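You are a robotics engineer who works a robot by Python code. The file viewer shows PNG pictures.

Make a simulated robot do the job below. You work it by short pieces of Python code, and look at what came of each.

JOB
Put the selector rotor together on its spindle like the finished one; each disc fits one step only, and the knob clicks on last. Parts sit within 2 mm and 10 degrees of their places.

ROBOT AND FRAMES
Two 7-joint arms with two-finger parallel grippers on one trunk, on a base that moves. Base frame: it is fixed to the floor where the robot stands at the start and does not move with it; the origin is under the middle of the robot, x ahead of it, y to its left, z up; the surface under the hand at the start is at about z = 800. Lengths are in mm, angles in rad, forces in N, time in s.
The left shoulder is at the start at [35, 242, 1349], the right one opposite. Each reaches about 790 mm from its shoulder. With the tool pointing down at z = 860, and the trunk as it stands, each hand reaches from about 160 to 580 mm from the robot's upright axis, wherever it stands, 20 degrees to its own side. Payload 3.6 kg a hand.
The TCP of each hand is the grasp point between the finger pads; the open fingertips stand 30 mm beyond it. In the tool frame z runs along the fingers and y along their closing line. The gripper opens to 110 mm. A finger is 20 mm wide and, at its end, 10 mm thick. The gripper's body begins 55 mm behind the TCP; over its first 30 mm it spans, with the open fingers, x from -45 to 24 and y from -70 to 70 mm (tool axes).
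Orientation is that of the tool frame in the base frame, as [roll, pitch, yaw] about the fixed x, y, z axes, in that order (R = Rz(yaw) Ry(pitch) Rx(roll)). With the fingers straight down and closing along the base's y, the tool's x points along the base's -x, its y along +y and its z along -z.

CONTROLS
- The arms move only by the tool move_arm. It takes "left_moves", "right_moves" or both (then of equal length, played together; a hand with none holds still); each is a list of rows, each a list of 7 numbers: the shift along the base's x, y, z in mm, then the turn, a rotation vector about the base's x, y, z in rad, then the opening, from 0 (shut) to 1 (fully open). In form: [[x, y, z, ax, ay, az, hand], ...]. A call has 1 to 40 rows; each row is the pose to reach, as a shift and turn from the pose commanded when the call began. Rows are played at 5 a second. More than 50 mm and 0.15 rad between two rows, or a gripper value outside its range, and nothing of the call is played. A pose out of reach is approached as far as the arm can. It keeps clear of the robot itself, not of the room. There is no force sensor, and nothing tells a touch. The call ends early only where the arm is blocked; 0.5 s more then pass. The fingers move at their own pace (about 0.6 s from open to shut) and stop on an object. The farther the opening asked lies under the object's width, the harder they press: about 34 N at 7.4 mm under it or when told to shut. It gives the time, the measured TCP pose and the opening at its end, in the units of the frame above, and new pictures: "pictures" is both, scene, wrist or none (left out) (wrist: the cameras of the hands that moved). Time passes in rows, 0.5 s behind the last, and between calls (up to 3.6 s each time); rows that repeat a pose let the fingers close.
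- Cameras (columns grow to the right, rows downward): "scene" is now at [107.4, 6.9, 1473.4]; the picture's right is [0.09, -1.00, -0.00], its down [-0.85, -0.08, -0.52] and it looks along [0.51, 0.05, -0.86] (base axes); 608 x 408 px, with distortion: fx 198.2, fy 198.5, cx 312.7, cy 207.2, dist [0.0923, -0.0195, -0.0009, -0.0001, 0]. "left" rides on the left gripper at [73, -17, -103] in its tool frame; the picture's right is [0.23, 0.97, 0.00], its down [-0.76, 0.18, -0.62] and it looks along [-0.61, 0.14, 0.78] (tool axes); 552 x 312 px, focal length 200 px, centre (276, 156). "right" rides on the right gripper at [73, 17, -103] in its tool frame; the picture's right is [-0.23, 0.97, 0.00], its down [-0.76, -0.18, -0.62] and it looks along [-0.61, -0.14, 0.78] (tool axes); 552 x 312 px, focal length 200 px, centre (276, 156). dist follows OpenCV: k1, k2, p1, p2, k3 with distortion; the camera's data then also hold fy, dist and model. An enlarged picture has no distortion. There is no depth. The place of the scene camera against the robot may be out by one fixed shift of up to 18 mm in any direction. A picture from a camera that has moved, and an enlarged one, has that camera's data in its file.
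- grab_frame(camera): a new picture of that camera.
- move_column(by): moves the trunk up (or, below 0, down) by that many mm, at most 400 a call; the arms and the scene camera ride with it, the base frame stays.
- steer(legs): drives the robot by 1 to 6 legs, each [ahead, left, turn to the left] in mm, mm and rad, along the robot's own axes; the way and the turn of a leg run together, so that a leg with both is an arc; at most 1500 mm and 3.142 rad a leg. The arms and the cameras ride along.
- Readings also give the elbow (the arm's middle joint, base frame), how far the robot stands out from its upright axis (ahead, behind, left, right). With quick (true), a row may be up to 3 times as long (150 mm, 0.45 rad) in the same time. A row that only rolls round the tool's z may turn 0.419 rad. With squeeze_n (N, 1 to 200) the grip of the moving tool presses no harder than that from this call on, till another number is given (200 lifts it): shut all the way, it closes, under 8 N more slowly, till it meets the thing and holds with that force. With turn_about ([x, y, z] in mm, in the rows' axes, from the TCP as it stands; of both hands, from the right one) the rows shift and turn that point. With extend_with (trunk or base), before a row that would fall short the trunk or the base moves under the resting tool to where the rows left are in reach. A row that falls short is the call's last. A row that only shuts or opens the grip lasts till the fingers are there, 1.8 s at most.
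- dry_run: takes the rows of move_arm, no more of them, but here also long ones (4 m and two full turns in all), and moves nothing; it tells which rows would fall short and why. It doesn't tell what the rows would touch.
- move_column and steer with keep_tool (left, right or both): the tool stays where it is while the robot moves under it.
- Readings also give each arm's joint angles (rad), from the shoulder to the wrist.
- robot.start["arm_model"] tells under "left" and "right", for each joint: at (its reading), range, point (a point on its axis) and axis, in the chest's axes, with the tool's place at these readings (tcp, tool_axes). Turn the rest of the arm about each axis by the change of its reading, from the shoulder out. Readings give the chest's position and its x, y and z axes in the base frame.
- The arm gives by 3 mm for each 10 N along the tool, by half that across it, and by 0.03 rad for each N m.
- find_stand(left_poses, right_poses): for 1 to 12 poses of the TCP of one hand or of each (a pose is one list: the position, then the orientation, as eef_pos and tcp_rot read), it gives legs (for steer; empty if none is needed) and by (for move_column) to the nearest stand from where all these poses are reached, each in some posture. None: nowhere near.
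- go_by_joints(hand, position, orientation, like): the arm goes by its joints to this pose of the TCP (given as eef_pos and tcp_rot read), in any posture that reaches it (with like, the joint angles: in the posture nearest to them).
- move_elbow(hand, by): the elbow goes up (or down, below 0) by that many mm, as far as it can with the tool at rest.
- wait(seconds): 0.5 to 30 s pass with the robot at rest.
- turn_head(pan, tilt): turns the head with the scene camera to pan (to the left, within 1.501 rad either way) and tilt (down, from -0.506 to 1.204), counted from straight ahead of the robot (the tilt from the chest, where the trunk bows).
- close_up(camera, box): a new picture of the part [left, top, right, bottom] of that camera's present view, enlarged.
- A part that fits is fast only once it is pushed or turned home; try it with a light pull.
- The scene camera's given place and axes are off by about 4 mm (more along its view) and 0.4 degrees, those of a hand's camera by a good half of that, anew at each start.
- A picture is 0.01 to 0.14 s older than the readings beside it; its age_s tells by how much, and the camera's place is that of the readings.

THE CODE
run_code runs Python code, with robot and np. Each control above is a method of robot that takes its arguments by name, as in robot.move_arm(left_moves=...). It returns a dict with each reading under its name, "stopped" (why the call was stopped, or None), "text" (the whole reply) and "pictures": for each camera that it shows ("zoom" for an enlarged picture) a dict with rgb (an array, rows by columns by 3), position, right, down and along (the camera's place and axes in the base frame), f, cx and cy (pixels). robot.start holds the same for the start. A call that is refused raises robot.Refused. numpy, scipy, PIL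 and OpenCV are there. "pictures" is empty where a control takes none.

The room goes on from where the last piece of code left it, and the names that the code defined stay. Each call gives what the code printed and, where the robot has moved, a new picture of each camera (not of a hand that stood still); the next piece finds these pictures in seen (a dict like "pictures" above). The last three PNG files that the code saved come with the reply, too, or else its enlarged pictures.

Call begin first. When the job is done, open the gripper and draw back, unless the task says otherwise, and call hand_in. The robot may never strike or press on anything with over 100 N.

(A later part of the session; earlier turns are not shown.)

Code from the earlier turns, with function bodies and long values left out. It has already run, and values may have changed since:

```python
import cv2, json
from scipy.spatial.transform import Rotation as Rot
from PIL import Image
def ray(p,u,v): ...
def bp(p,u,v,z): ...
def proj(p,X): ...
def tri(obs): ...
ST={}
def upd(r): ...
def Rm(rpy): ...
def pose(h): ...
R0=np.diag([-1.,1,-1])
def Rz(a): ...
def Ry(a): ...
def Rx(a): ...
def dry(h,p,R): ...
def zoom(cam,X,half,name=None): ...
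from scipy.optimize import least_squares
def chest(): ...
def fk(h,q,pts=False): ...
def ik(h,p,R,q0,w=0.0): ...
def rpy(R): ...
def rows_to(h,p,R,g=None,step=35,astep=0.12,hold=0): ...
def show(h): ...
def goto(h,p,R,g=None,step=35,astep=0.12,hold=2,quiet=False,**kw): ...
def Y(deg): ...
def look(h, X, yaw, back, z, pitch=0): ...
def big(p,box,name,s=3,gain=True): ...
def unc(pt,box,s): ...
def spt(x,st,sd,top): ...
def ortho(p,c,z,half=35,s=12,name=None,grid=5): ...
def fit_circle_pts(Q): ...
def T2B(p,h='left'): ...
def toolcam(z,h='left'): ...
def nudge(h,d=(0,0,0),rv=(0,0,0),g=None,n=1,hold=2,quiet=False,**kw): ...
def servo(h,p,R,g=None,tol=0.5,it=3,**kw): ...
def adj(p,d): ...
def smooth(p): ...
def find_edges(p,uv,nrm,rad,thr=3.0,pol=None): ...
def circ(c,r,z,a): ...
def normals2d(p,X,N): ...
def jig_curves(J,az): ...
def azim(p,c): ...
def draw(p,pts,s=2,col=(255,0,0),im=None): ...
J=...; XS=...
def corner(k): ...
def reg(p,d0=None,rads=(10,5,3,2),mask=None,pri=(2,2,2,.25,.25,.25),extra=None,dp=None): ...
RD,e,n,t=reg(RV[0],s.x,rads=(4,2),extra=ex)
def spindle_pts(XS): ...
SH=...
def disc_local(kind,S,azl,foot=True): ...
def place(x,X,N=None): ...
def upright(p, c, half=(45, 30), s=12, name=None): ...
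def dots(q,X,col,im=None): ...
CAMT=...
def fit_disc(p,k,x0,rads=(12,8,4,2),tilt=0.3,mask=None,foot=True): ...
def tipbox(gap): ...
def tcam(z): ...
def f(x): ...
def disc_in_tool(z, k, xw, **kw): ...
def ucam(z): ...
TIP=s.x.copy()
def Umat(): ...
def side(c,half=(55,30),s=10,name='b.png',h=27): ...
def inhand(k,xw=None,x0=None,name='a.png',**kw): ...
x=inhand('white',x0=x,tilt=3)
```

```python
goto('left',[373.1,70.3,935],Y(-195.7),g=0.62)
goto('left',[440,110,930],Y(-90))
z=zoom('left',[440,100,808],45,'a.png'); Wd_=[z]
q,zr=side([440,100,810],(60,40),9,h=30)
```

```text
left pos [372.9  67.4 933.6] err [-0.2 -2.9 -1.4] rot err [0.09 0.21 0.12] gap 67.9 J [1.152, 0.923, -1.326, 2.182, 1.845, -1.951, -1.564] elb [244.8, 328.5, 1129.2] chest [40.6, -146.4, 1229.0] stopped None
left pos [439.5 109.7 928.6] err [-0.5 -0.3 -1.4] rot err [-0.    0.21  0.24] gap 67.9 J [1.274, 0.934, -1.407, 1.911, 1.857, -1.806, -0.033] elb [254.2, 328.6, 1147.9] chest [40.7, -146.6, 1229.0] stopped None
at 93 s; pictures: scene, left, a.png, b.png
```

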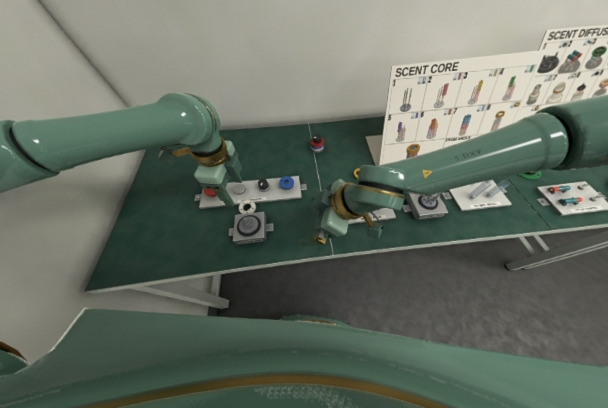

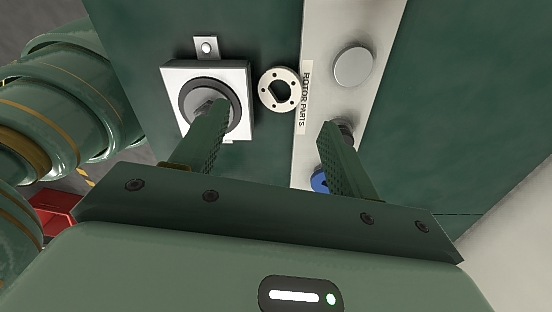

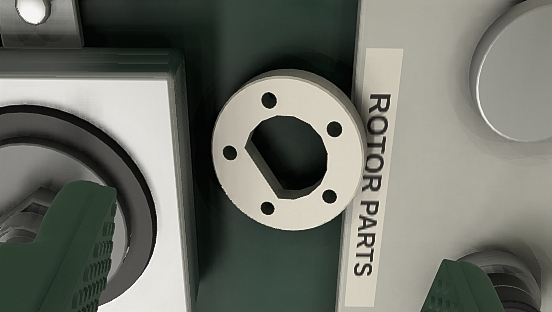

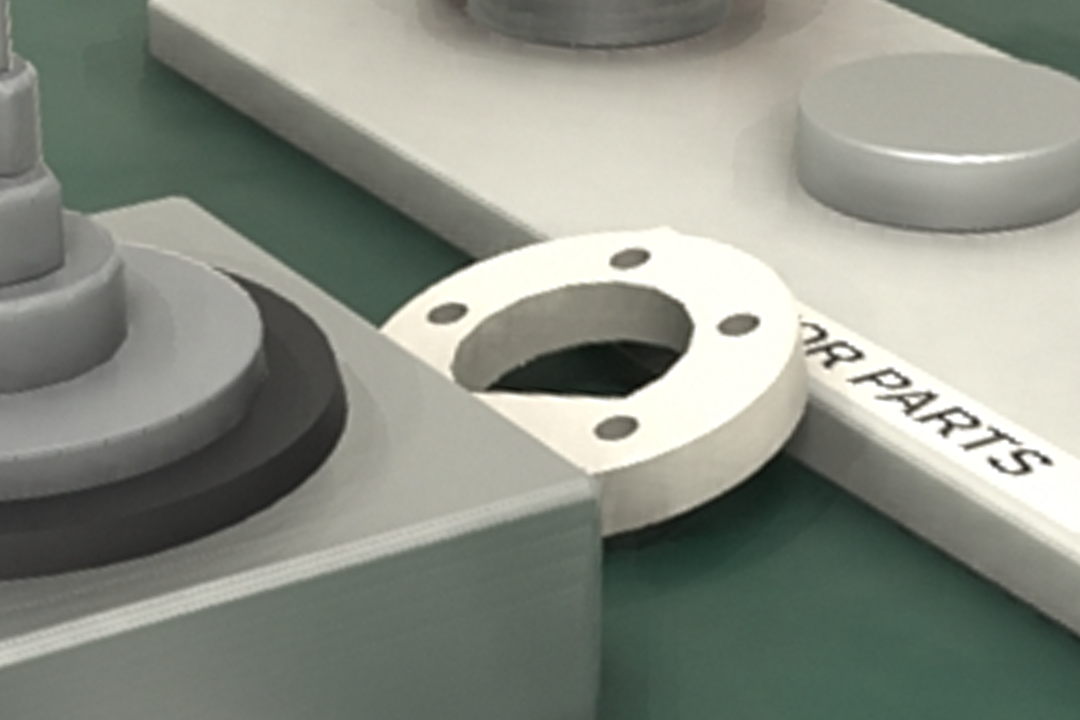

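```python
def ccam(z):
    # left picture with the mount correction
    q=dict(z); Bc=np.array([z['right'],z['down'],z['along']]).T; Bt=np.array([CAMT['right'],CAMT['down'],CAMT['along']]).T
    q['position']=z['position']-(Bc@Bt.T)@TIP[:3]; return q
z=ccam(Wd_[0]); c=bp(z,287,154,814)
xw,e,uv=fit_disc(z,'white',np.r_[c,-130,2,-10],tilt=20); print(xw,e)
goto('left',[xw[0]+10,xw[1],930],Y(13))
z=zoom('left',xw[:3],36); Wd_.append(z)
xw2,e,uv=fit_disc(ccam(z),'white',xw,tilt=20); print(xw2,e)
Image.fromarray(draw(z,uv,col=(0,255,0))).save('a.png')
r=robot.close_up(camera='scene',box=[185,130,295,240]); Image.fromarray(r['pictures']['zoom']['rgb']).save('b.png')
```

```text
[ 442.609  100.788  812.452 -131.752    2.852  -12.704] 0.151249356028681
left pos [451.3 100.8 929.2] err [-1.3  0.  -0.8] rot err [-0.08 -0.08  0.1 ] gap 67.9 J [1.396, 0.895, -1.548, 1.864, 1.864, -1.717, 1.737] elb [271.1, 321.9, 1167.2] chest [40.7, -146.5, 1229.0] stopped None
[ 442.831   99.902  813.04  -131.463    3.151  -10.503] 0.2221375890031686
at 97 s; pictures: scene, left, a.png, b.png
```

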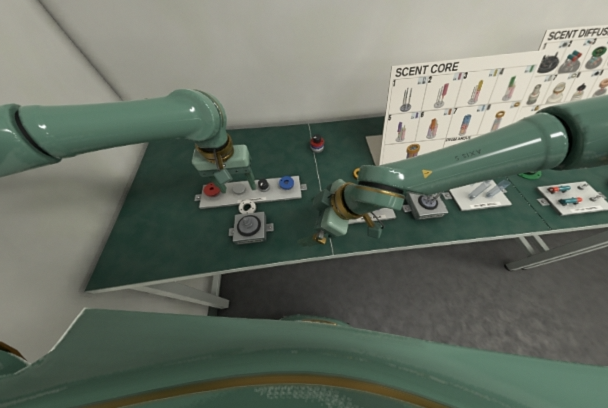

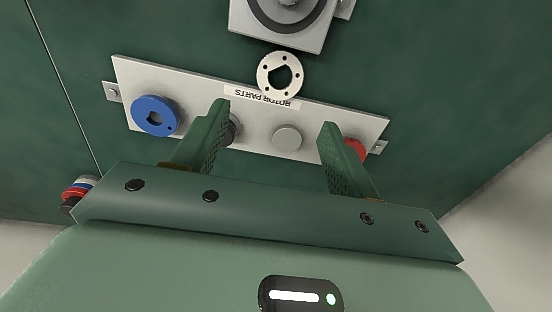

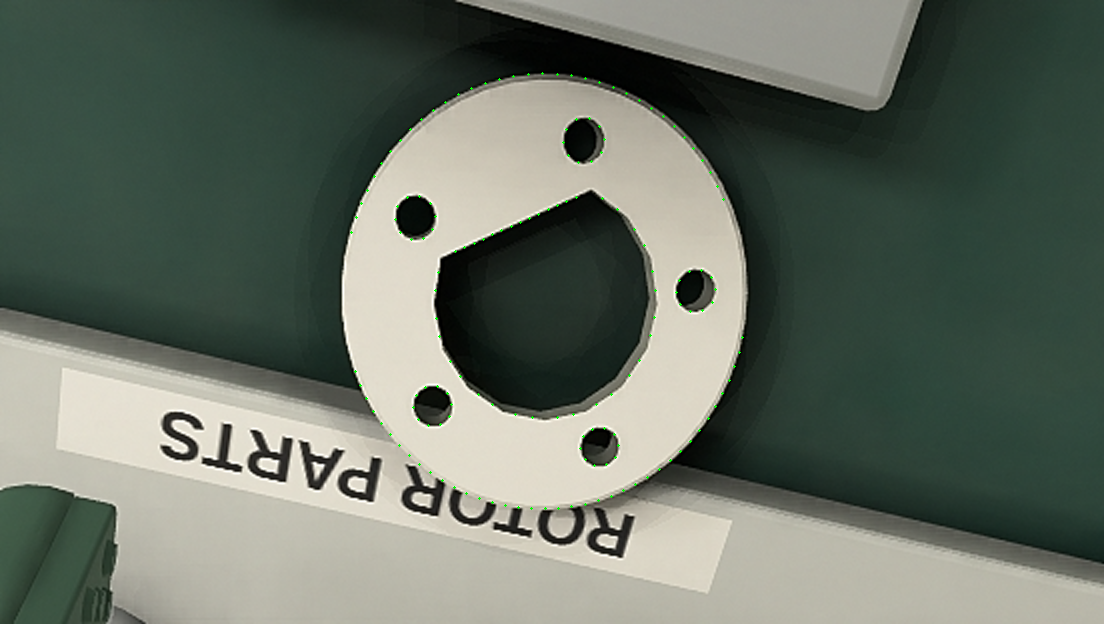

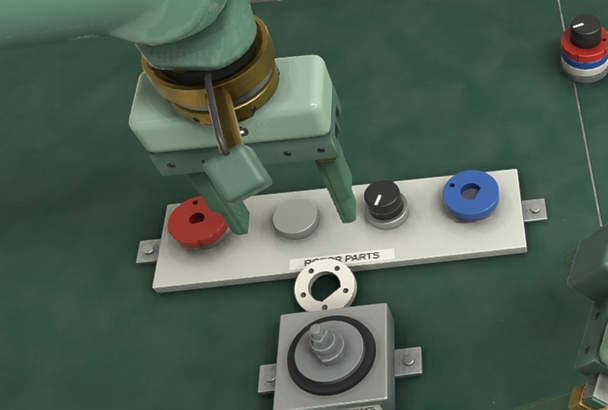

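```python
Rt=Rot.from_rotvec(np.radians([2.8,-11.6,0])).as_matrix(); nrm=Rt[:,2]; c=np.array([442.7,100.3,812.7])
RG=Rt@Y(13)
goto('left',c+nrm*90,RG)
goto('left',c+nrm*45,RG,step=15)
x=inhand('white',x0=[0,0,-45,-144.5,0,0],tilt=10,rads=(20,12,8,4,2))
r=robot.grab_frame(camera='right'); Image.fromarray(cv2.resize(r['pictures']['right']['rgb'][::-1,::-1][100:240,160:420],None,fx=4,fy=4)).save('b.png')
```

```text
left pos [424.6  96.7 899.2] err [-0.   0.8 -1.6] rot err [-0.01 -0.34  0.03] gap 67.9 J [1.285, 0.955, -1.588, 2.079, 1.464, -1.618, 1.915] elb [248.2, 331.4, 1151.5] chest [40.6, -146.4, 1229.0] stopped None
left pos [432.   97.6 855.3] err [-1.7 -0.5 -1.4] rot err [ 0.05 -0.33 -0.01] gap 67.9 J [1.196, 0.913, -1.599, 1.969, 1.347, -1.515, 1.85] elb [248.4, 325.3, 1127.9] chest [40.6, -146.4, 1229.0] stopped None
white in hand frame [   2.61    0.42  -43.89 -144.74   -0.08   -0.72] 0.13
at 99 s; pictures: scene, left, a.png, b.png
```

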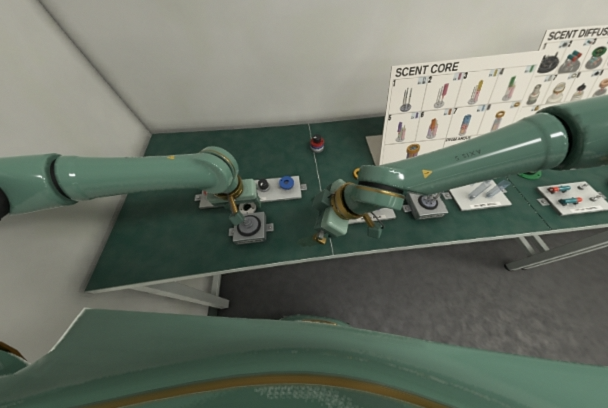

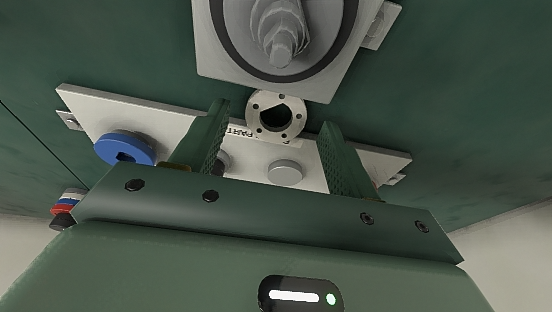

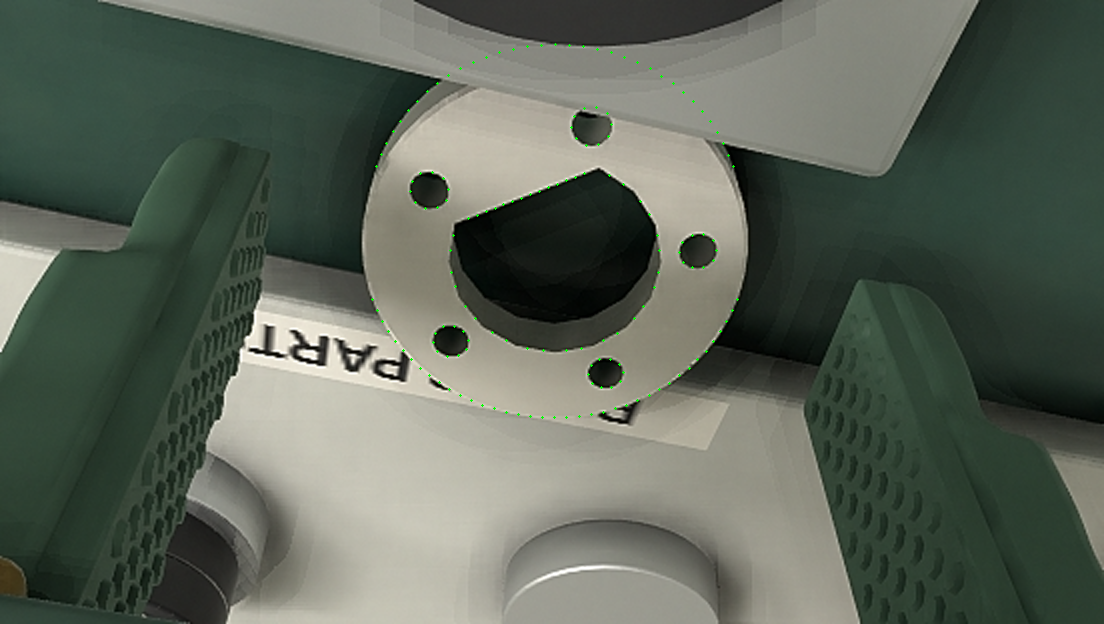

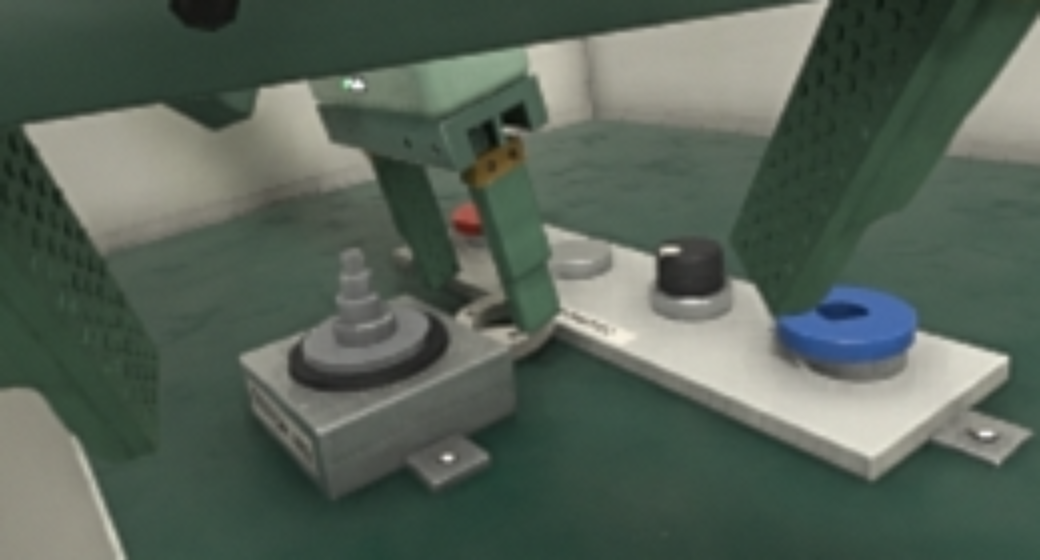

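```python
nudge('left',Umat()@np.array([x[0],x[1],x[2]+28]),n=2)
x=inhand('white',x0=[0,0,-28,-144.7,0,0],tilt=1,rads=(14,8,4,2),foot=False)
for i in range(3):
    d=np.array([x[0],x[1],x[2]+22.3])
    if np.abs(d).max()<0.6: break
    nudge('left',Umat()@d*(1 if i==0 else 0.8)); x=inhand('white',x0=np.r_[0,0,-22.3,x[3],0,0],tilt=1,foot=False)
r=robot.grab_frame(camera='right'); Image.fromarray(cv2.resize(r['pictures']['right']['rgb'][::-1,::-1][100:240,160:420],None,fx=4,fy=4)).save('b.png')
```

```text
left pos [437.2  99.2 839.9] err [-2.  -0.7 -1.8] rot err [ 0.05 -0.33 -0.01] gap 67.9 J [1.168, 0.894, -1.6, 1.915, 1.314, -1.473, 1.813] elb [250.7, 319.6, 1120.0] chest [40.6, -146.4, 1229.0] stopped None
white in hand frame [   0.48   -0.31  -27.78 -144.74   -0.     -0.91] 0.14
left pos [438.3 100.1 834.1] err [-2.6  0.2 -2.4] rot err [ 0.06 -0.38  0.1 ] gap 67.9 J [1.157, 0.885, -1.6, 1.899, 1.3, -1.461, 1.808] elb [248.9, 315.4, 1119.8] chest [40.6, -146.5, 1229.0] stopped None
white in hand frame [   0.69    0.33  -22.23 -144.78    0.05   -0.9 ] 0.14
left pos [439.   98.9 835.6] err [-2.3 -1.4 -1. ] rot err [ 0.06 -0.38 -0.01] gap 67.9 J [1.159, 0.887, -1.599, 1.899, 1.304, -1.463, 1.806] elb [248.9, 315.4, 1119.8] chest [40.6, -146.5, 1229.0] stopped None
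white in hand frame [  -0.26    0.27  -23.06 -144.76    0.09   -0.92] 0.17
left pos [439.1  99.  835.6] err [-2.1 -1.5 -0.4] rot err [ 0.06 -0.38 -0.01] gap 67.9 J [1.159, 0.887, -1.599, 1.899, 1.304, -1.463, 1.806] elb [248.9, 315.4, 1119.8] chest [40.6, -146.5, 1229.0] stopped None
white in hand frame [  -0.29    0.24  -23.06 -144.75    0.08   -0.95] 0.16
at 102 s; pictures: scene, left, a.png, b.png
```

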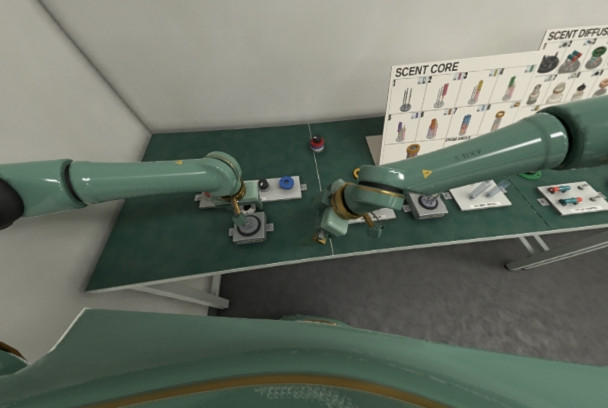

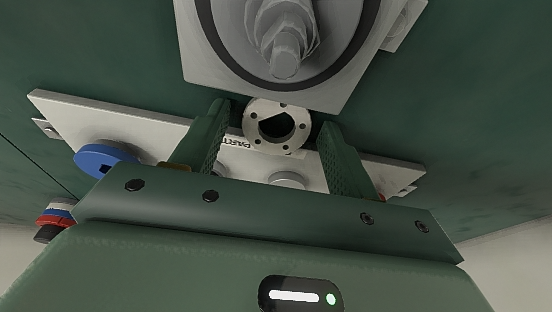

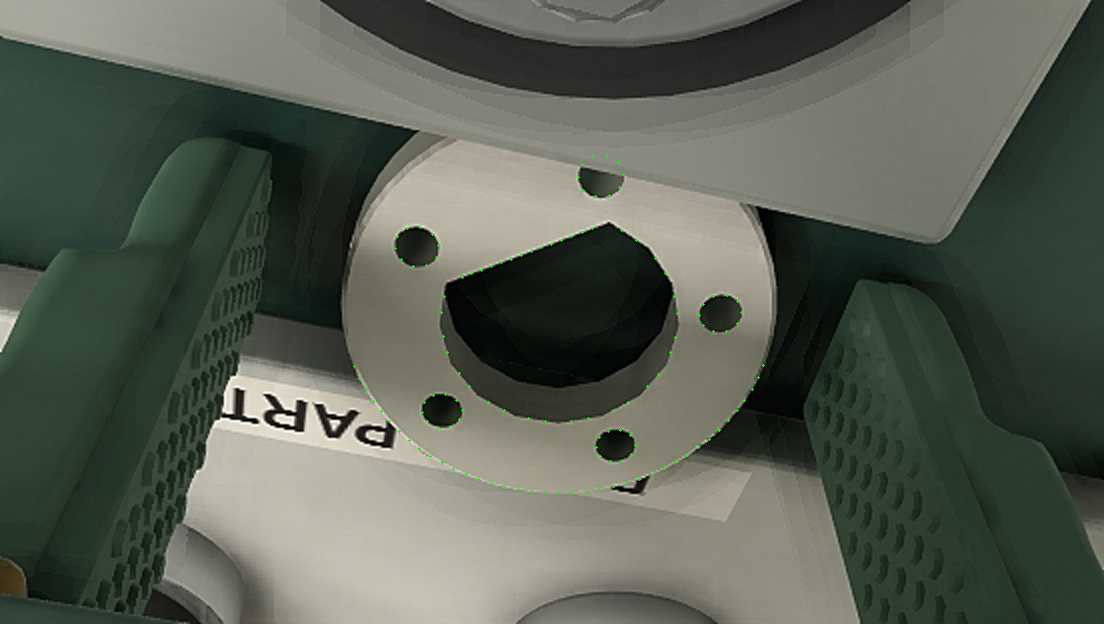

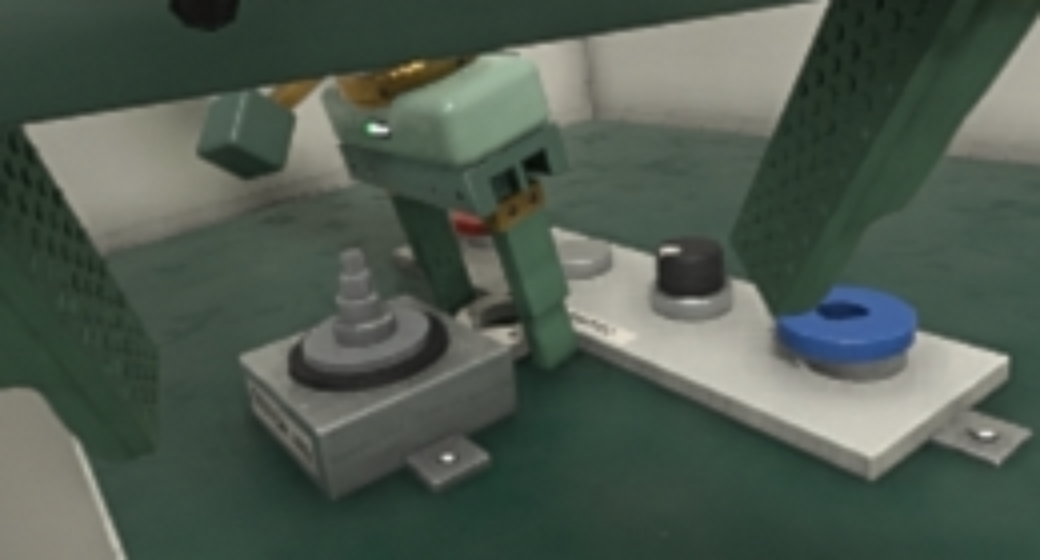

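```python
nudge('left',Umat()@np.array([0,0,-1.2]))
x=inhand('white',x0=x,tilt=1,foot=False,name=None)
nudge('left',g=0.5,hold=2)
nudge('left',g=0.0,hold=7,squeeze_n=7)
nudge('left',g=0.0,hold=4,squeeze_n=200)
x=inhand('white',x0=x,tilt=2,foot=False,name=None)
nudge('left',[2,0.5,12],n=4)
x=inhand('white',x0=x,tilt=2,foot=False)
```

```text
left pos [440.1 101.1 832.6] err [-1.3  0.5 -2.2] rot err [ 0.06 -0.38 -0.01] gap 67.9 J [1.155, 0.883, -1.6, 1.89, 1.299, -1.456, 1.801] elb [247.7, 316.4, 1117.5] chest [40.6, -146.5, 1229.0] stopped None
white in hand frame [  -0.5     0.14  -20.66 -144.73    0.11   -0.94] 0.14
left pos [440.5 101.3 832.4] err [-0.9  0.7 -2.4] rot err [ 0.1  -0.31  0.12] gap 55.2 J [1.155, 0.881, -1.599, 1.887, 1.302, -1.456, 1.798] elb [247.7, 316.4, 1117.5] chest [40.6, -146.5, 1229.0] stopped None
left pos [440.4 101.3 832.9] err [-1.   0.7 -1.9] rot err [ 0.08 -0.2   0.12] gap 49.1 J [1.157, 0.883, -1.599, 1.888, 1.304, -1.457, 1.798] elb [247.7, 316.4, 1117.5] chest [40.5, -146.6, 1229.0] stopped None
left pos [440.2 101.4 832.8] err [-1.2  0.8 -2. ] rot err [ 0.21 -0.29  0.25] gap 48.7 J [1.155, 0.881, -1.599, 1.888, 1.304, -1.457, 1.799] elb [249.8, 319.1, 1118.8] chest [40.4, -146.5, 1229.0] stopped None
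white in hand frame [  -0.26   -0.03  -20.84 -144.84   -0.13   -1.29] 0.18
left pos [442.3 100.7 844.9] err [-1.1 -0.4 -1.9] rot err [ 0.08 -0.2   0.12] gap 48.7 J [1.18, 0.892, -1.588, 1.906, 1.34, -1.485, 1.801] elb [252.9, 320.4, 1123.0] chest [40.7, -146.5, 1229.0] stopped None
white in hand frame [  -0.15   -0.01  -21.02 -145.     -0.53   -1.53] 0.23
at 109 s; pictures: scene, left, a.png
```

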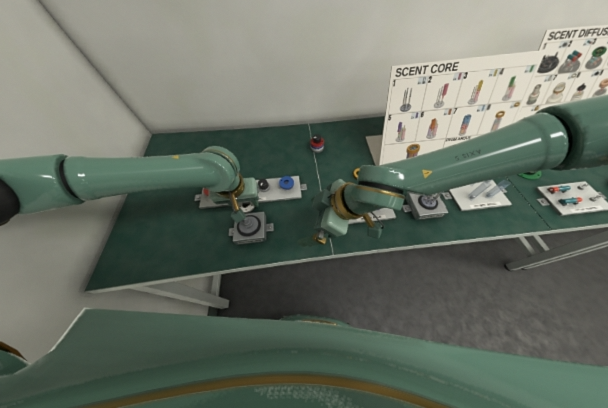

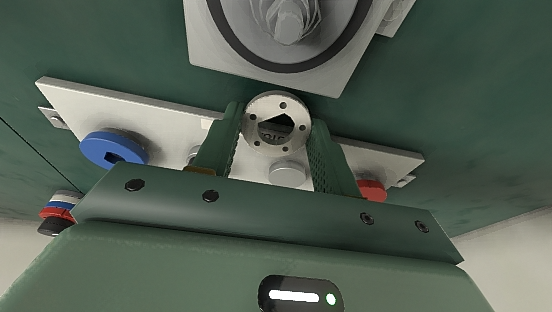

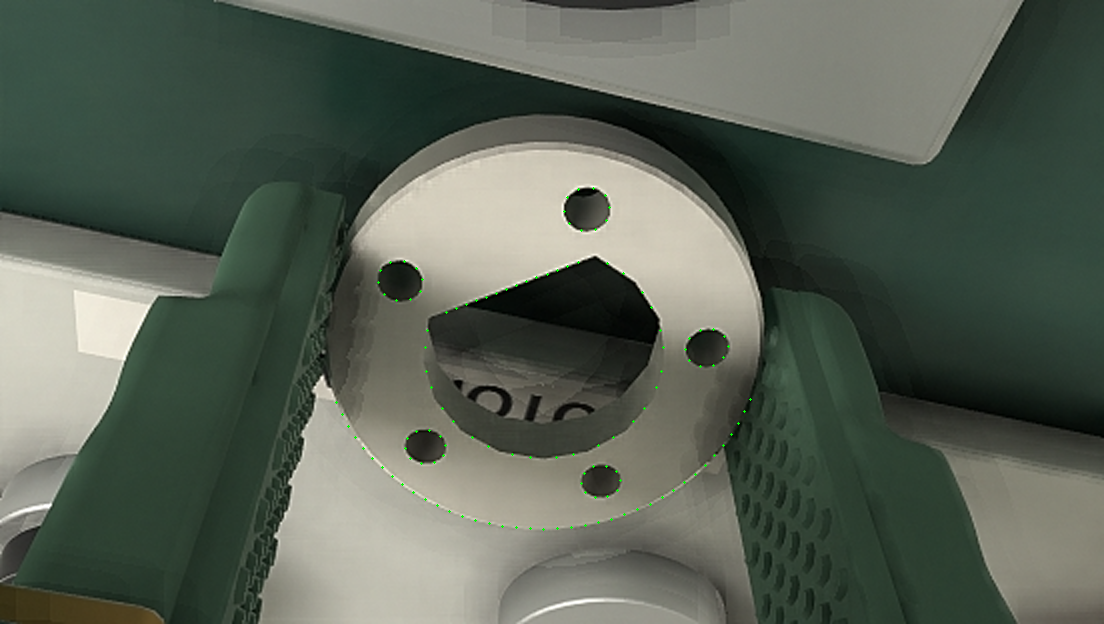

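```python
def held(lo=40): 
    g=ST['left_finger_gap']; assert g>lo, 'lost it: gap %.1f'%g
goto('left',[446,101,875],RG,step=8,hold=1); held()
goto('left',[446,101,880],Y(13),astep=0.04,hold=1); held()
x=inhand('white',x0=x,tilt=2,name=None)
for yw in (-17,-47,-77.5):
    goto('left',[446,101,880],Y(yw),astep=0.05,hold=1); held()
    x=inhand('white',x0=x,tilt=2)
```

```text
left pos [444.6 101.1 873.4] err [-1.4  0.1 -1.6] rot err [ 0.1  -0.31  0.23] gap 48.7 J [1.232, 0.915, -1.573, 1.958, 1.415, -1.552, 1.826] elb [251.9, 325.6, 1136.2] chest [40.7, -146.4, 1229.0] stopped None
left pos [445.2 101.6 879.7] err [-0.8  0.6 -0.3] rot err [ 0.13 -0.15  0.04] gap 48.7 J [1.283, 0.873, -1.559, 1.82, 1.723, -1.618, 1.693] elb [264.5, 313.3, 1139.5] chest [40.9, -146.5, 1229.0] stopped None
white in hand frame [  -0.36   -0.05  -20.78 -144.86   -0.29   -0.67] 0.16
left pos [444.3 100.1 878.2] err [-1.7 -0.9 -1.8] rot err [0.05 0.05 0.35] gap 48.7 J [1.262, 0.873, -1.531, 1.817, 1.723, -1.634, 1.171] elb [261.4, 316.2, 1138.2] chest [40.6, -146.5, 1229.0] stopped None
white in hand frame [  -0.38   -0.05  -20.68 -144.92   -0.44   -1.03] 0.12
left pos [444.3  99.6 878.4] err [-1.7 -1.4 -1.6] rot err [-0.1  -0.14  0.04] gap 48.7 J [1.241, 0.873, -1.503, 1.817, 1.723, -1.648, 0.646] elb [262.2, 317.3, 1132.0] chest [40.6, -146.4, 1229.0] stopped None
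white in hand frame [  -0.4    -0.06  -20.62 -144.95   -0.46   -1.28] 0.14
left pos [444.3 100.1 878.1] err [-1.7 -0.9 -1.9] rot err [-0.23  0.22  0.4 ] gap 48.7 J [1.22, 0.871, -1.475, 1.813, 1.726, -1.667, 0.115] elb [260.5, 316.6, 1130.4] chest [40.7, -146.5, 1229.0] stopped None
white in hand frame [  -0.39   -0.07  -20.66 -144.94   -0.51   -1.2 ] 0.13
at 119 s; pictures: scene, left, a.png
```

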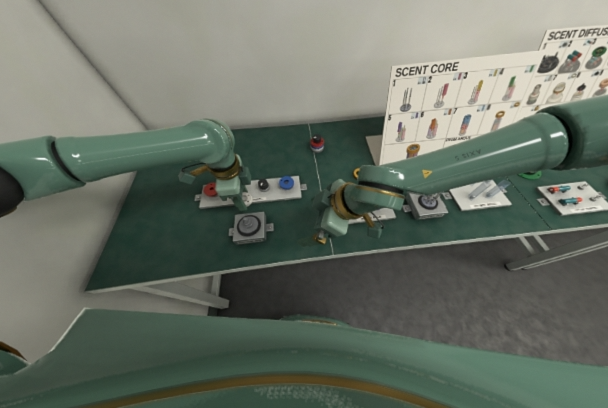

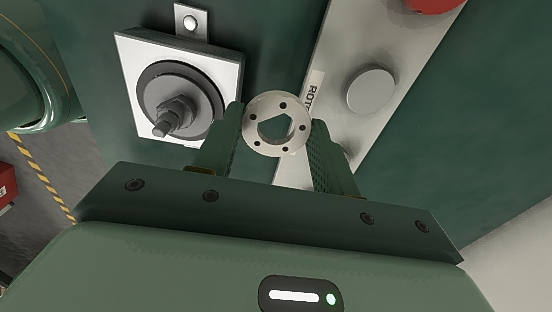

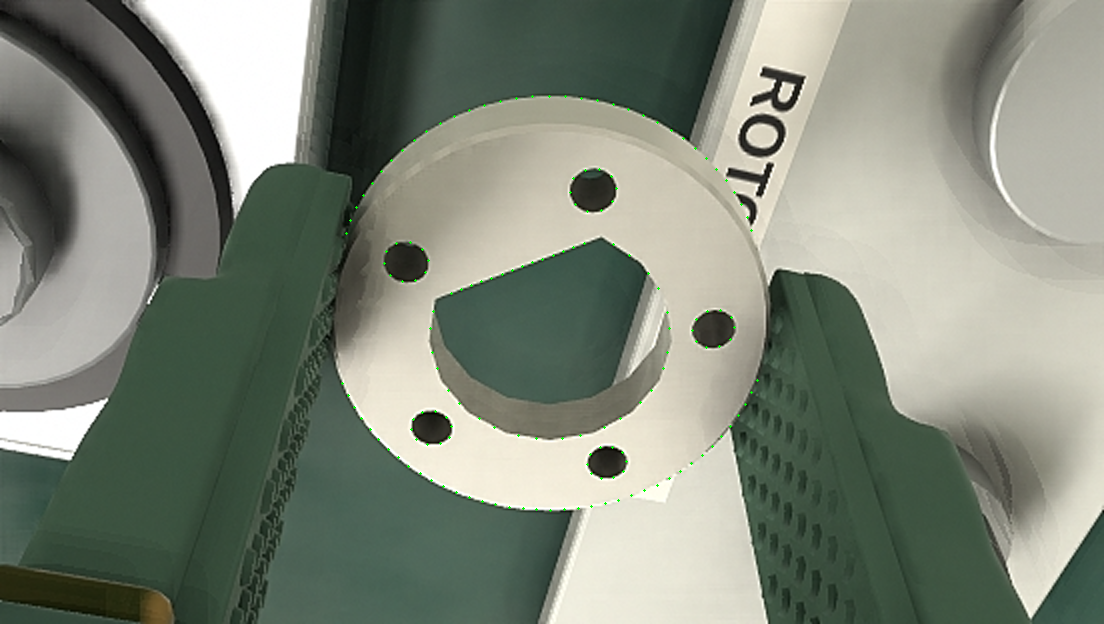

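```python
J_1=J.copy(); XS_1=XS.copy(); ZF=838.5
def setscale(s):
    global J,XS
    J=J_1.copy(); XS=XS_1.copy(); zf=836.3
    for i in(3,5,7,9,11): J[i]*=s
    for i in(4,6,8,10,12): J[i]=ZF+(J[i]-zf)*s
    for st in range(4):
        XS[2+5*st]=ZF+(XS[2+5*st]-zf)*s; XS[3+5*st]*=s; XS[4+5*st]*=s
    XS[22]=ZF+(XS[22]-zf)*s
setscale(0.98)
RH=Y(-77.5); RH=(RH@R0.T)@Rot.from_rotvec(np.radians([0.2,1.1,0])).as_matrix()@R0
goto('left',[446,101,918],RH,step=8,hold=1); held()
goto('left',[374,71,918],RH,step=8); held()
goto('left',[374,71,909],RH,step=3); held()
x=inhand('white',x0=x,tilt=2)
q,zr=side([373,70.3,860],(55,45),10,h=32)
```

```text
left pos [444.   99.  917.4] err [-2.  -2.  -0.6] rot err [-0.43  0.02  0.4 ] gap 48.7 J [1.307, 0.888, -1.477, 1.876, 1.827, -1.766, 0.194] elb [265.8, 318.7, 1151.4] chest [40.7, -146.4, 1229.0] stopped None
left pos [373.4  70.5 916.3] err [-0.6 -0.5 -1.7] rot err [-0.43  0.02  0.4 ] gap 48.7 J [1.286, 0.932, -1.536, 2.15, 1.77, -1.782, 0.44] elb [254.5, 328.7, 1148.8] chest [40.7, -146.4, 1229.0] stopped None
left pos [374.3  71.1 907.9] err [ 0.3  0.1 -1.1] rot err [-0.43  0.02  0.4 ] gap 48.7 J [1.265, 0.923, -1.539, 2.136, 1.74, -1.766, 0.433] elb [253.4, 326.9, 1143.3] chest [40.7, -146.5, 1229.0] stopped None
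white in hand frame [  -0.39   -0.06  -20.65 -144.93   -0.39   -1.32] 0.13
at 125 s; pictures: scene, left, a.png, b.png
```

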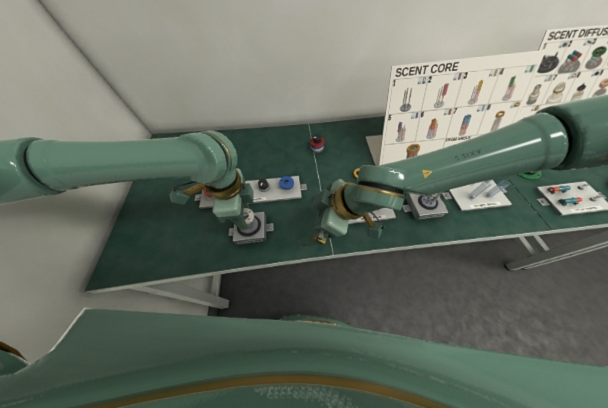

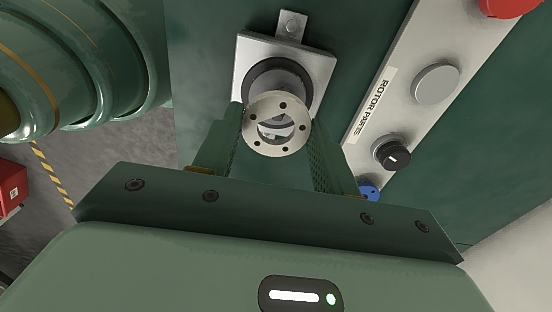

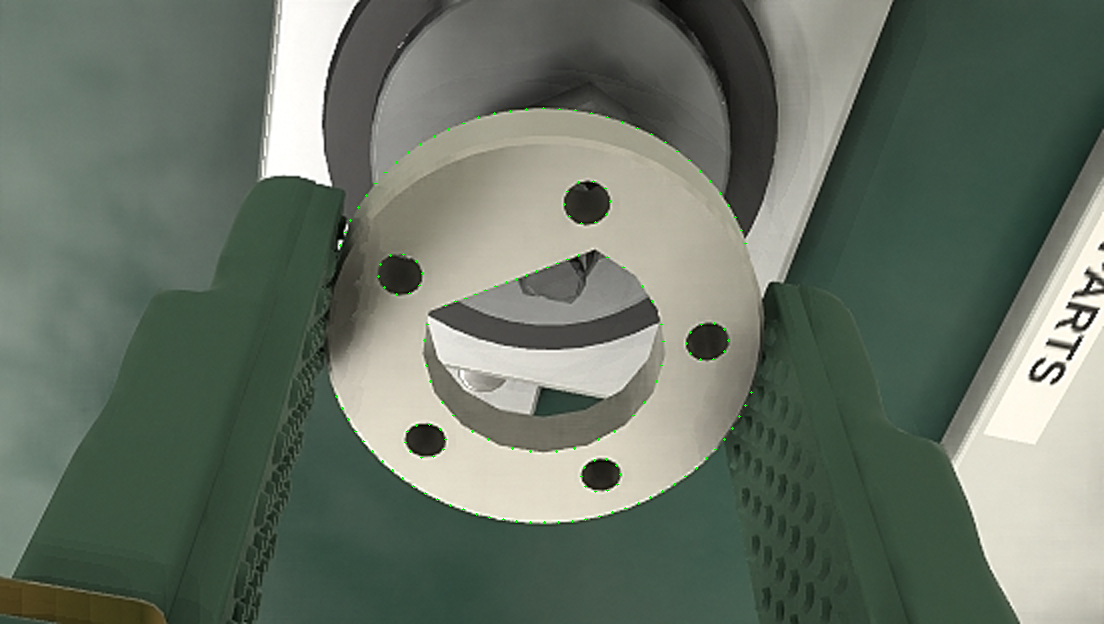

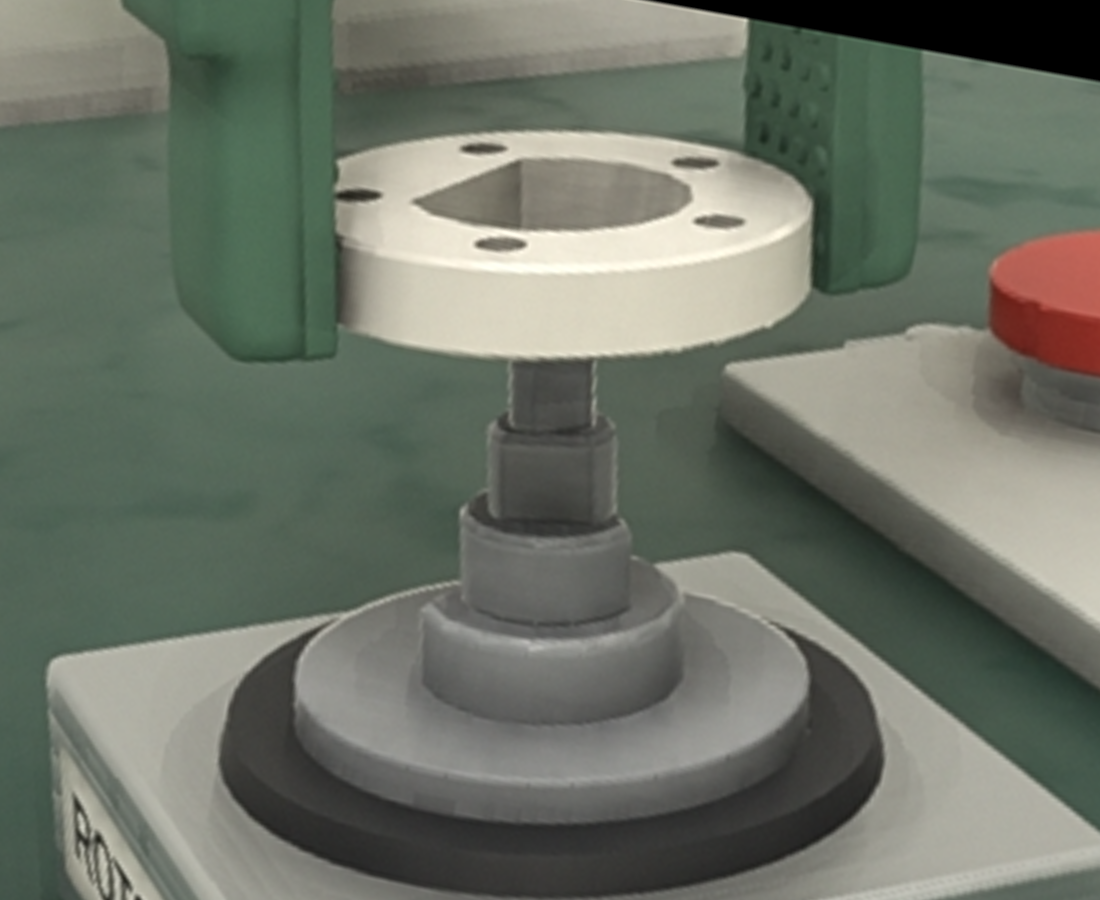

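```python
STACK=[0]   # discs already on the spindle
def occl(q,X,disc=None,k=None,gap=None,handpose=None,spindle=True,m=0.8):
    o=np.array(q['position']); d=o-X; d/=np.linalg.norm(d,axis=1)[:,None]
    s=np.arange(1.5,130,0.7); Q=X[:,None,:]+d[:,None,:]*s[None,:,None]; hid=np.zeros(len(X),bool)
    if spindle:
        r=np.hypot(Q[...,0]-J[0],Q[...,1]-J[1]); z=Q[...,2]
        for st in range(4): hid|=((r<XS[4+5*st]+m)&(z>XS[2+5*st])&(z<XS[2+5*st]+9)).any(1)
        hid|=((r<25+m*0.5)&(z>ZF+0.3)&(z<ZF+8.6*STACK[0])).any(1)
        hid|=((r<J[9]-0.6)&(z<ZF-0.6)&(z>ZF-6)).any(1)
    if disc is not None:
        Rr=Rot.from_rotvec(np.radians([disc[4],disc[5],0])).as_matrix()@Rz(np.radians(disc[3])); L=(Q-disc[:3])@Rr
        r=np.hypot(L[...,0],L[...,1])
        if k=='knob': hid|=((r<15.5+m)&(L[...,2]<m)&(L[...,2]>-19-m)).any(1)
        else:
            S=SH[k]; hole=(r<S[4]-m)&(L[...,0]<S[4]*np.cos(np.radians(S[5]))-m)
            hid|=((r<25+m)&(L[...,2]<m)&(L[...,2]>-8.4-m)&~hole).any(1)
    if handpose is not None:
        L=(Q-handpose[0])@handpose[1]; ay=np.abs(L[...,1])
        hid|=((np.abs(L[...,0])<12)&(ay>gap/2-0.5)&(ay<gap/2+np.where(L[...,2]>8,13,19))&(L[...,2]<31.5)).any(1)
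    return ~hid
def handfrom(q):
    Bc=np.array([q['right'],q['down'],q['along']]).T; Bt=np.array([CAMT['right'],CAMT['down'],CAMT['along']]).T
    R=Bc@Bt.T; return q['position']-R@(CAMT['position']-TIP[:3]),R
def h2w(x,hp):
    U=hp[1]@R0.T; Rr=U@Rot.from_rotvec(np.radians([x[4],x[5],0])).as_matrix()@Rz(np.radians(x[3]))
    n=Rr[:,2]; tl=np.array([-n[1],n[0],0]); yaw=Rot.from_rotvec(-tl).as_matrix()@Rr
    return np.r_[hp[0]+U@x[:3],np.degrees(np.arctan2(yaw[1,0],yaw[0,0])),np.degrees(tl[:2])]
def jig_curves(J,az):
    c=J[:2]; Xs=[];Ns=[];pol=[]
    near=az+np.radians(np.arange(-76,77,3)); far=az+np.radians(np.arange(104,257,3))
    for r,z,a,pl in((J[5],J[6],near,1),(J[7],J[8],far,1),(J[9],J[10],far,-1)):
        X,N=circ(c,r,z,a); Xs.append(X);Ns.append(N);pol+= [pl]*len(a)
    for k in range(4):
        a0=np.radians(12.5+90*k); a=np.radians(J[2]+90*k)
        if np.cos(a0-az)>0.3: continue
        n=np.array([np.cos(a),np.sin(a),0]); t=np.array([-n[1],n[0],0]); s=np.linspace(-38,38,25)
        Xs.append(np.array([c[0],c[1],J[4]])+J[3]*n+s[:,None]*t); Ns.append(np.tile(n,(25,1))); pol+=[-1]*25
    return np.vstack(Xs),np.vstack(Ns),np.array(pol)
def measure_left(z,k,xh,fit=True):
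    if fit: xh,e1,uvd=fit_disc(ucam(z),k,xh,rads=(8,4,2),tilt=2)
    else: uvd=np.zeros((0,2)); e1=0
    zc=ccam(z); gap=ST['left_finger_gap']
    def mask(q,X,uv):
        hp=handfrom(q); return occl(q,X,h2w(xh,hp),k,gap,hp)
    d,e,n,t=reg(zc,rads=(14,8,4,2),mask=mask,pri=(3,3,3,.3,.3,.3))
    q=adj(zc,d); hp=handfrom(q); xw=h2w(xh,hp)
    im=draw(z,uvd,col=(0,255,0)); im=draw(z,t,im=im)
    return xw,xh,hp,q,im,(d,e,n,e1)
def measure_right(zr,k,xw,hp,RD0):
    gap=ST['left_finger_gap']
    d,e,n,t=reg(zr,RD0,rads=(8,4,2),mask=lambda q,X,uv:occl(q,X,xw,k,gap,hp),pri=(3,3,3,.2,.2,.2))
    q=adj(zr,d); return q,d,e,n,t
zl=zoom('left',[373,70,850],58); zr=zoom('right',[373,70,855],32)
def right_disc(q,k,xw,hp):
    az=azim(q,xw)-np.radians(xw[3]); L,NL=disc_local(k,SH[k],az); y=xw.copy()
    for rad in (6,3,2):
        X,N=place(y,L,NL); uv,n=normals2d(q,X,N); t,ok=find_edges(q,uv,n,rad)
        ok&=occl(q,X,None,None,ST['left_finger_gap'],hp,spindle=False)
        a=xw[:3]-q['position']; a/=np.linalg.norm(a)
        s=least_squares(lambda v:np.r_[(((proj(q,place(v,L))-t)*n).sum(1))[ok]/0.5,(v[:3]-xw[:3])@a/0.2,(v[3:]-xw[3:])/2],y,loss='cauchy'); y=s.x
    return y,proj(q,place(y,L))[ok],a
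for sc in (0.97,0.98,0.99):
    setscale(sc)
    xw,xh,hp,ql,iml,inf=measure_left(zl,'white',x); 
    qr_,d,e,n,t=measure_right(zr,'white',xw,hp,RD+[0,0,2,0,0,0])
    y,uv,a=right_disc(qr_,'white',xw,hp)
    print(sc,'L',(xw-[J[0],J[1],ZF,0,0,0]).round(2),inf[0].round(2),inf[1:]); print('    R',(y-[J[0],J[1],ZF,0,0,0]).round(2),d.round(2),e,n)
    if sc==0.98:
        Image.fromarray(iml).save('a.png'); Image.fromarray(draw(zr,t,im=draw(zr,uv,col=(0,255,0)))[::-1,::-1]).save('b.png')
```

```text
0.97 L [  0.42  -3.    46.53 137.97  -0.81   0.36] [ 0.17 -2.58 -1.93 -0.22 -0.04 -0.  ] (np.float64(0.07809672351798108), np.int64(131), np.float64(0.12271893030520065))
    R [ -0.31  -2.83  46.67 131.79  -0.73  -2.47] [-2.65  6.98 -4.79 -0.34  0.43 -0.37] 0.1271974400019345 134
0.98 L [  0.1   -2.37  48.29 137.97  -0.8    0.36] [-0.14 -1.97 -0.15 -0.21 -0.03  0.  ] (np.float64(0.07638070685378086), np.int64(131), np.float64(0.12271893030520065))
    R [ -0.42  -1.82  49.74 137.48  -0.79   0.31] [-3.22  3.94 -3.36 -0.35  0.43 -0.37] 0.1282155841254763 134
0.99 L [ -0.22  -1.73  50.05 137.99  -0.8    0.36] [-0.47 -1.34  1.61 -0.21 -0.03  0.02] (np.float64(0.08342375238849059), np.int64(131), np.float64(0.12271893030520065))
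    R [ -0.4   -1.61  50.37 138.35   0.41   0.3 ] [-3.75  0.9  -1.97 -0.35  0.43 -0.37] 0.1318004017589926 132
at 125 s; pictures: a.png, b.png
```

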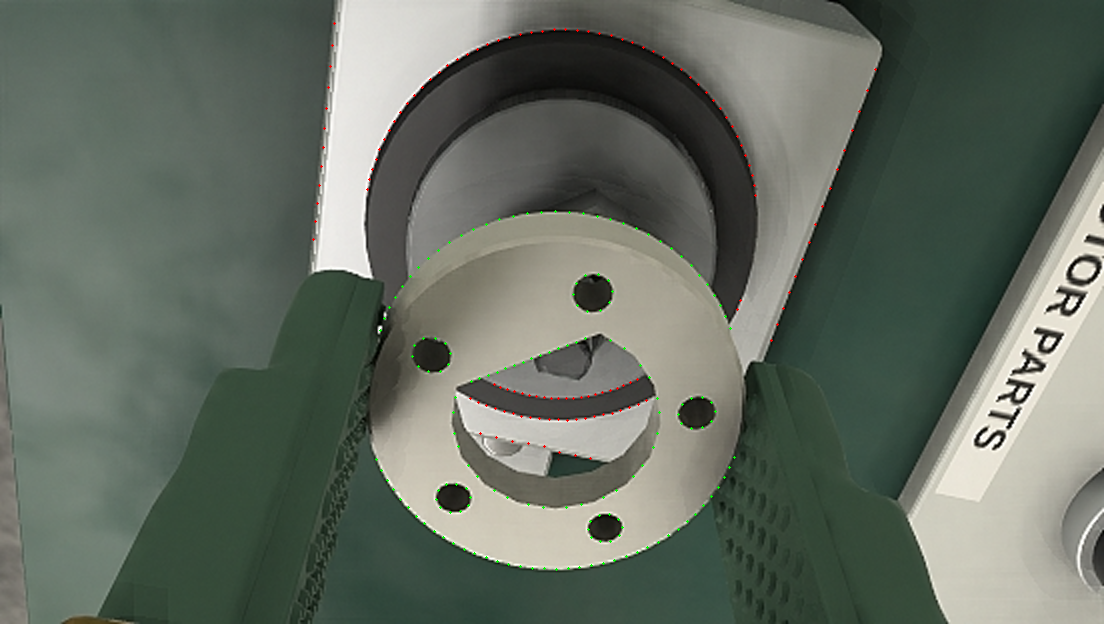

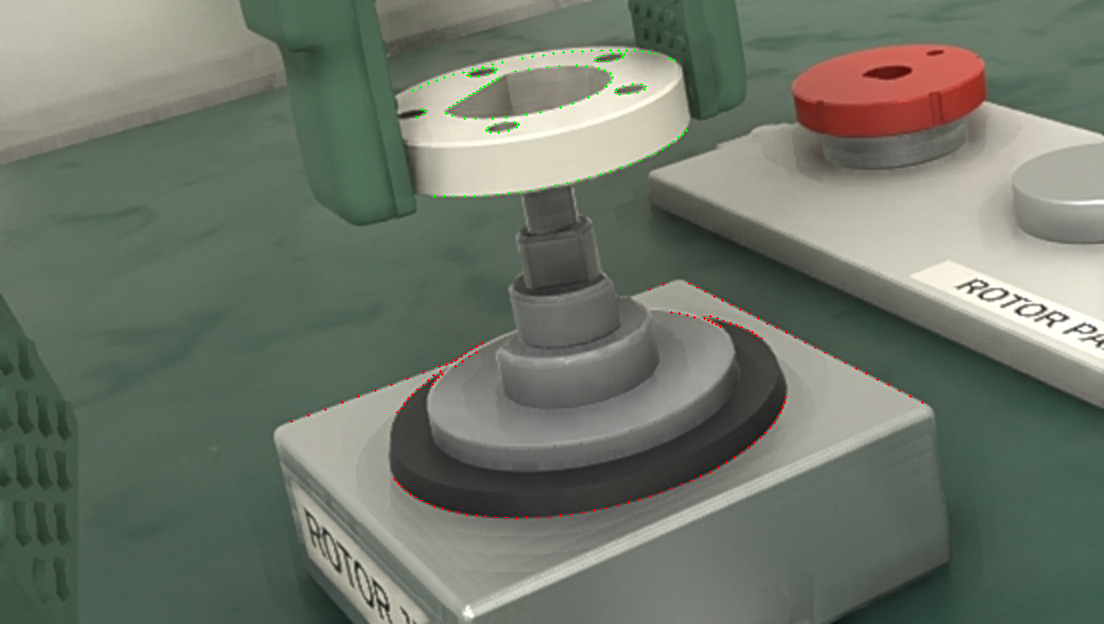

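```python
setscale(0.993); RD2=d.copy()
def meas(k,xh,right=True,names=('a.png','b.png')):
    global LAST
    zl=zoom('left',T2B([0,0,42]),58)
    xw,xh,hp,ql,iml,inf=measure_left(zl,k,xh)
    rel=xw-[J[0],J[1],ZF,0,0,0]; rel[3]=(rel[3]+180)%360-180
    print(k,'hand',xh.round(2),'| L',rel.round(2),'fit',round(inf[1],2),inf[2],round(inf[3],2))
    Image.fromarray(iml).save(names[0]); LAST=dict(zl=zl,ql=ql,xw=xw,hp=hp)
    if right:
        zr=zoom('right',[373,70,855],27)
        qr_,d,e,n,t=measure_right(zr,k,xw,hp,RD2)
        y,uv,a=right_disc(qr_,k,xw,hp); print('      R',(y-[J[0],J[1],ZF,0,0,0]).round(2),round(e,2),n)
        upright(qr_,[J[0],J[1],ZF+18],(46,30),12,names[1]); LAST['qr']=qr_
    return rel,xh
nudge('left',[0.1,1.8,-20],rv=[0.4,-0.2,-0.4],n=5); held()
rel,x=meas('white',x)
```

```text
left pos [372.8  71.2 888. ] err [-1.3 -1.6 -1. ] rot err [-0.24 -0.06  0.16] gap 48.7 J [1.218, 0.915, -1.55, 2.112, 1.667, -1.735, 0.407] elb [251.9, 326.6, 1133.6] chest [40.6, -146.5, 1229.0] stopped None
white hand [  -0.38   -0.08  -20.68 -144.91   -0.37   -1.23] | L [ -1.3    0.54  30.11 137.53  -0.11  -0.09] fit 0.05 75 0.13
      R [ -1.21   0.45  30.   136.74   1.06  -0.25] 0.13 131
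at 126 s; pictures: scene, left, a.png, b.png
```

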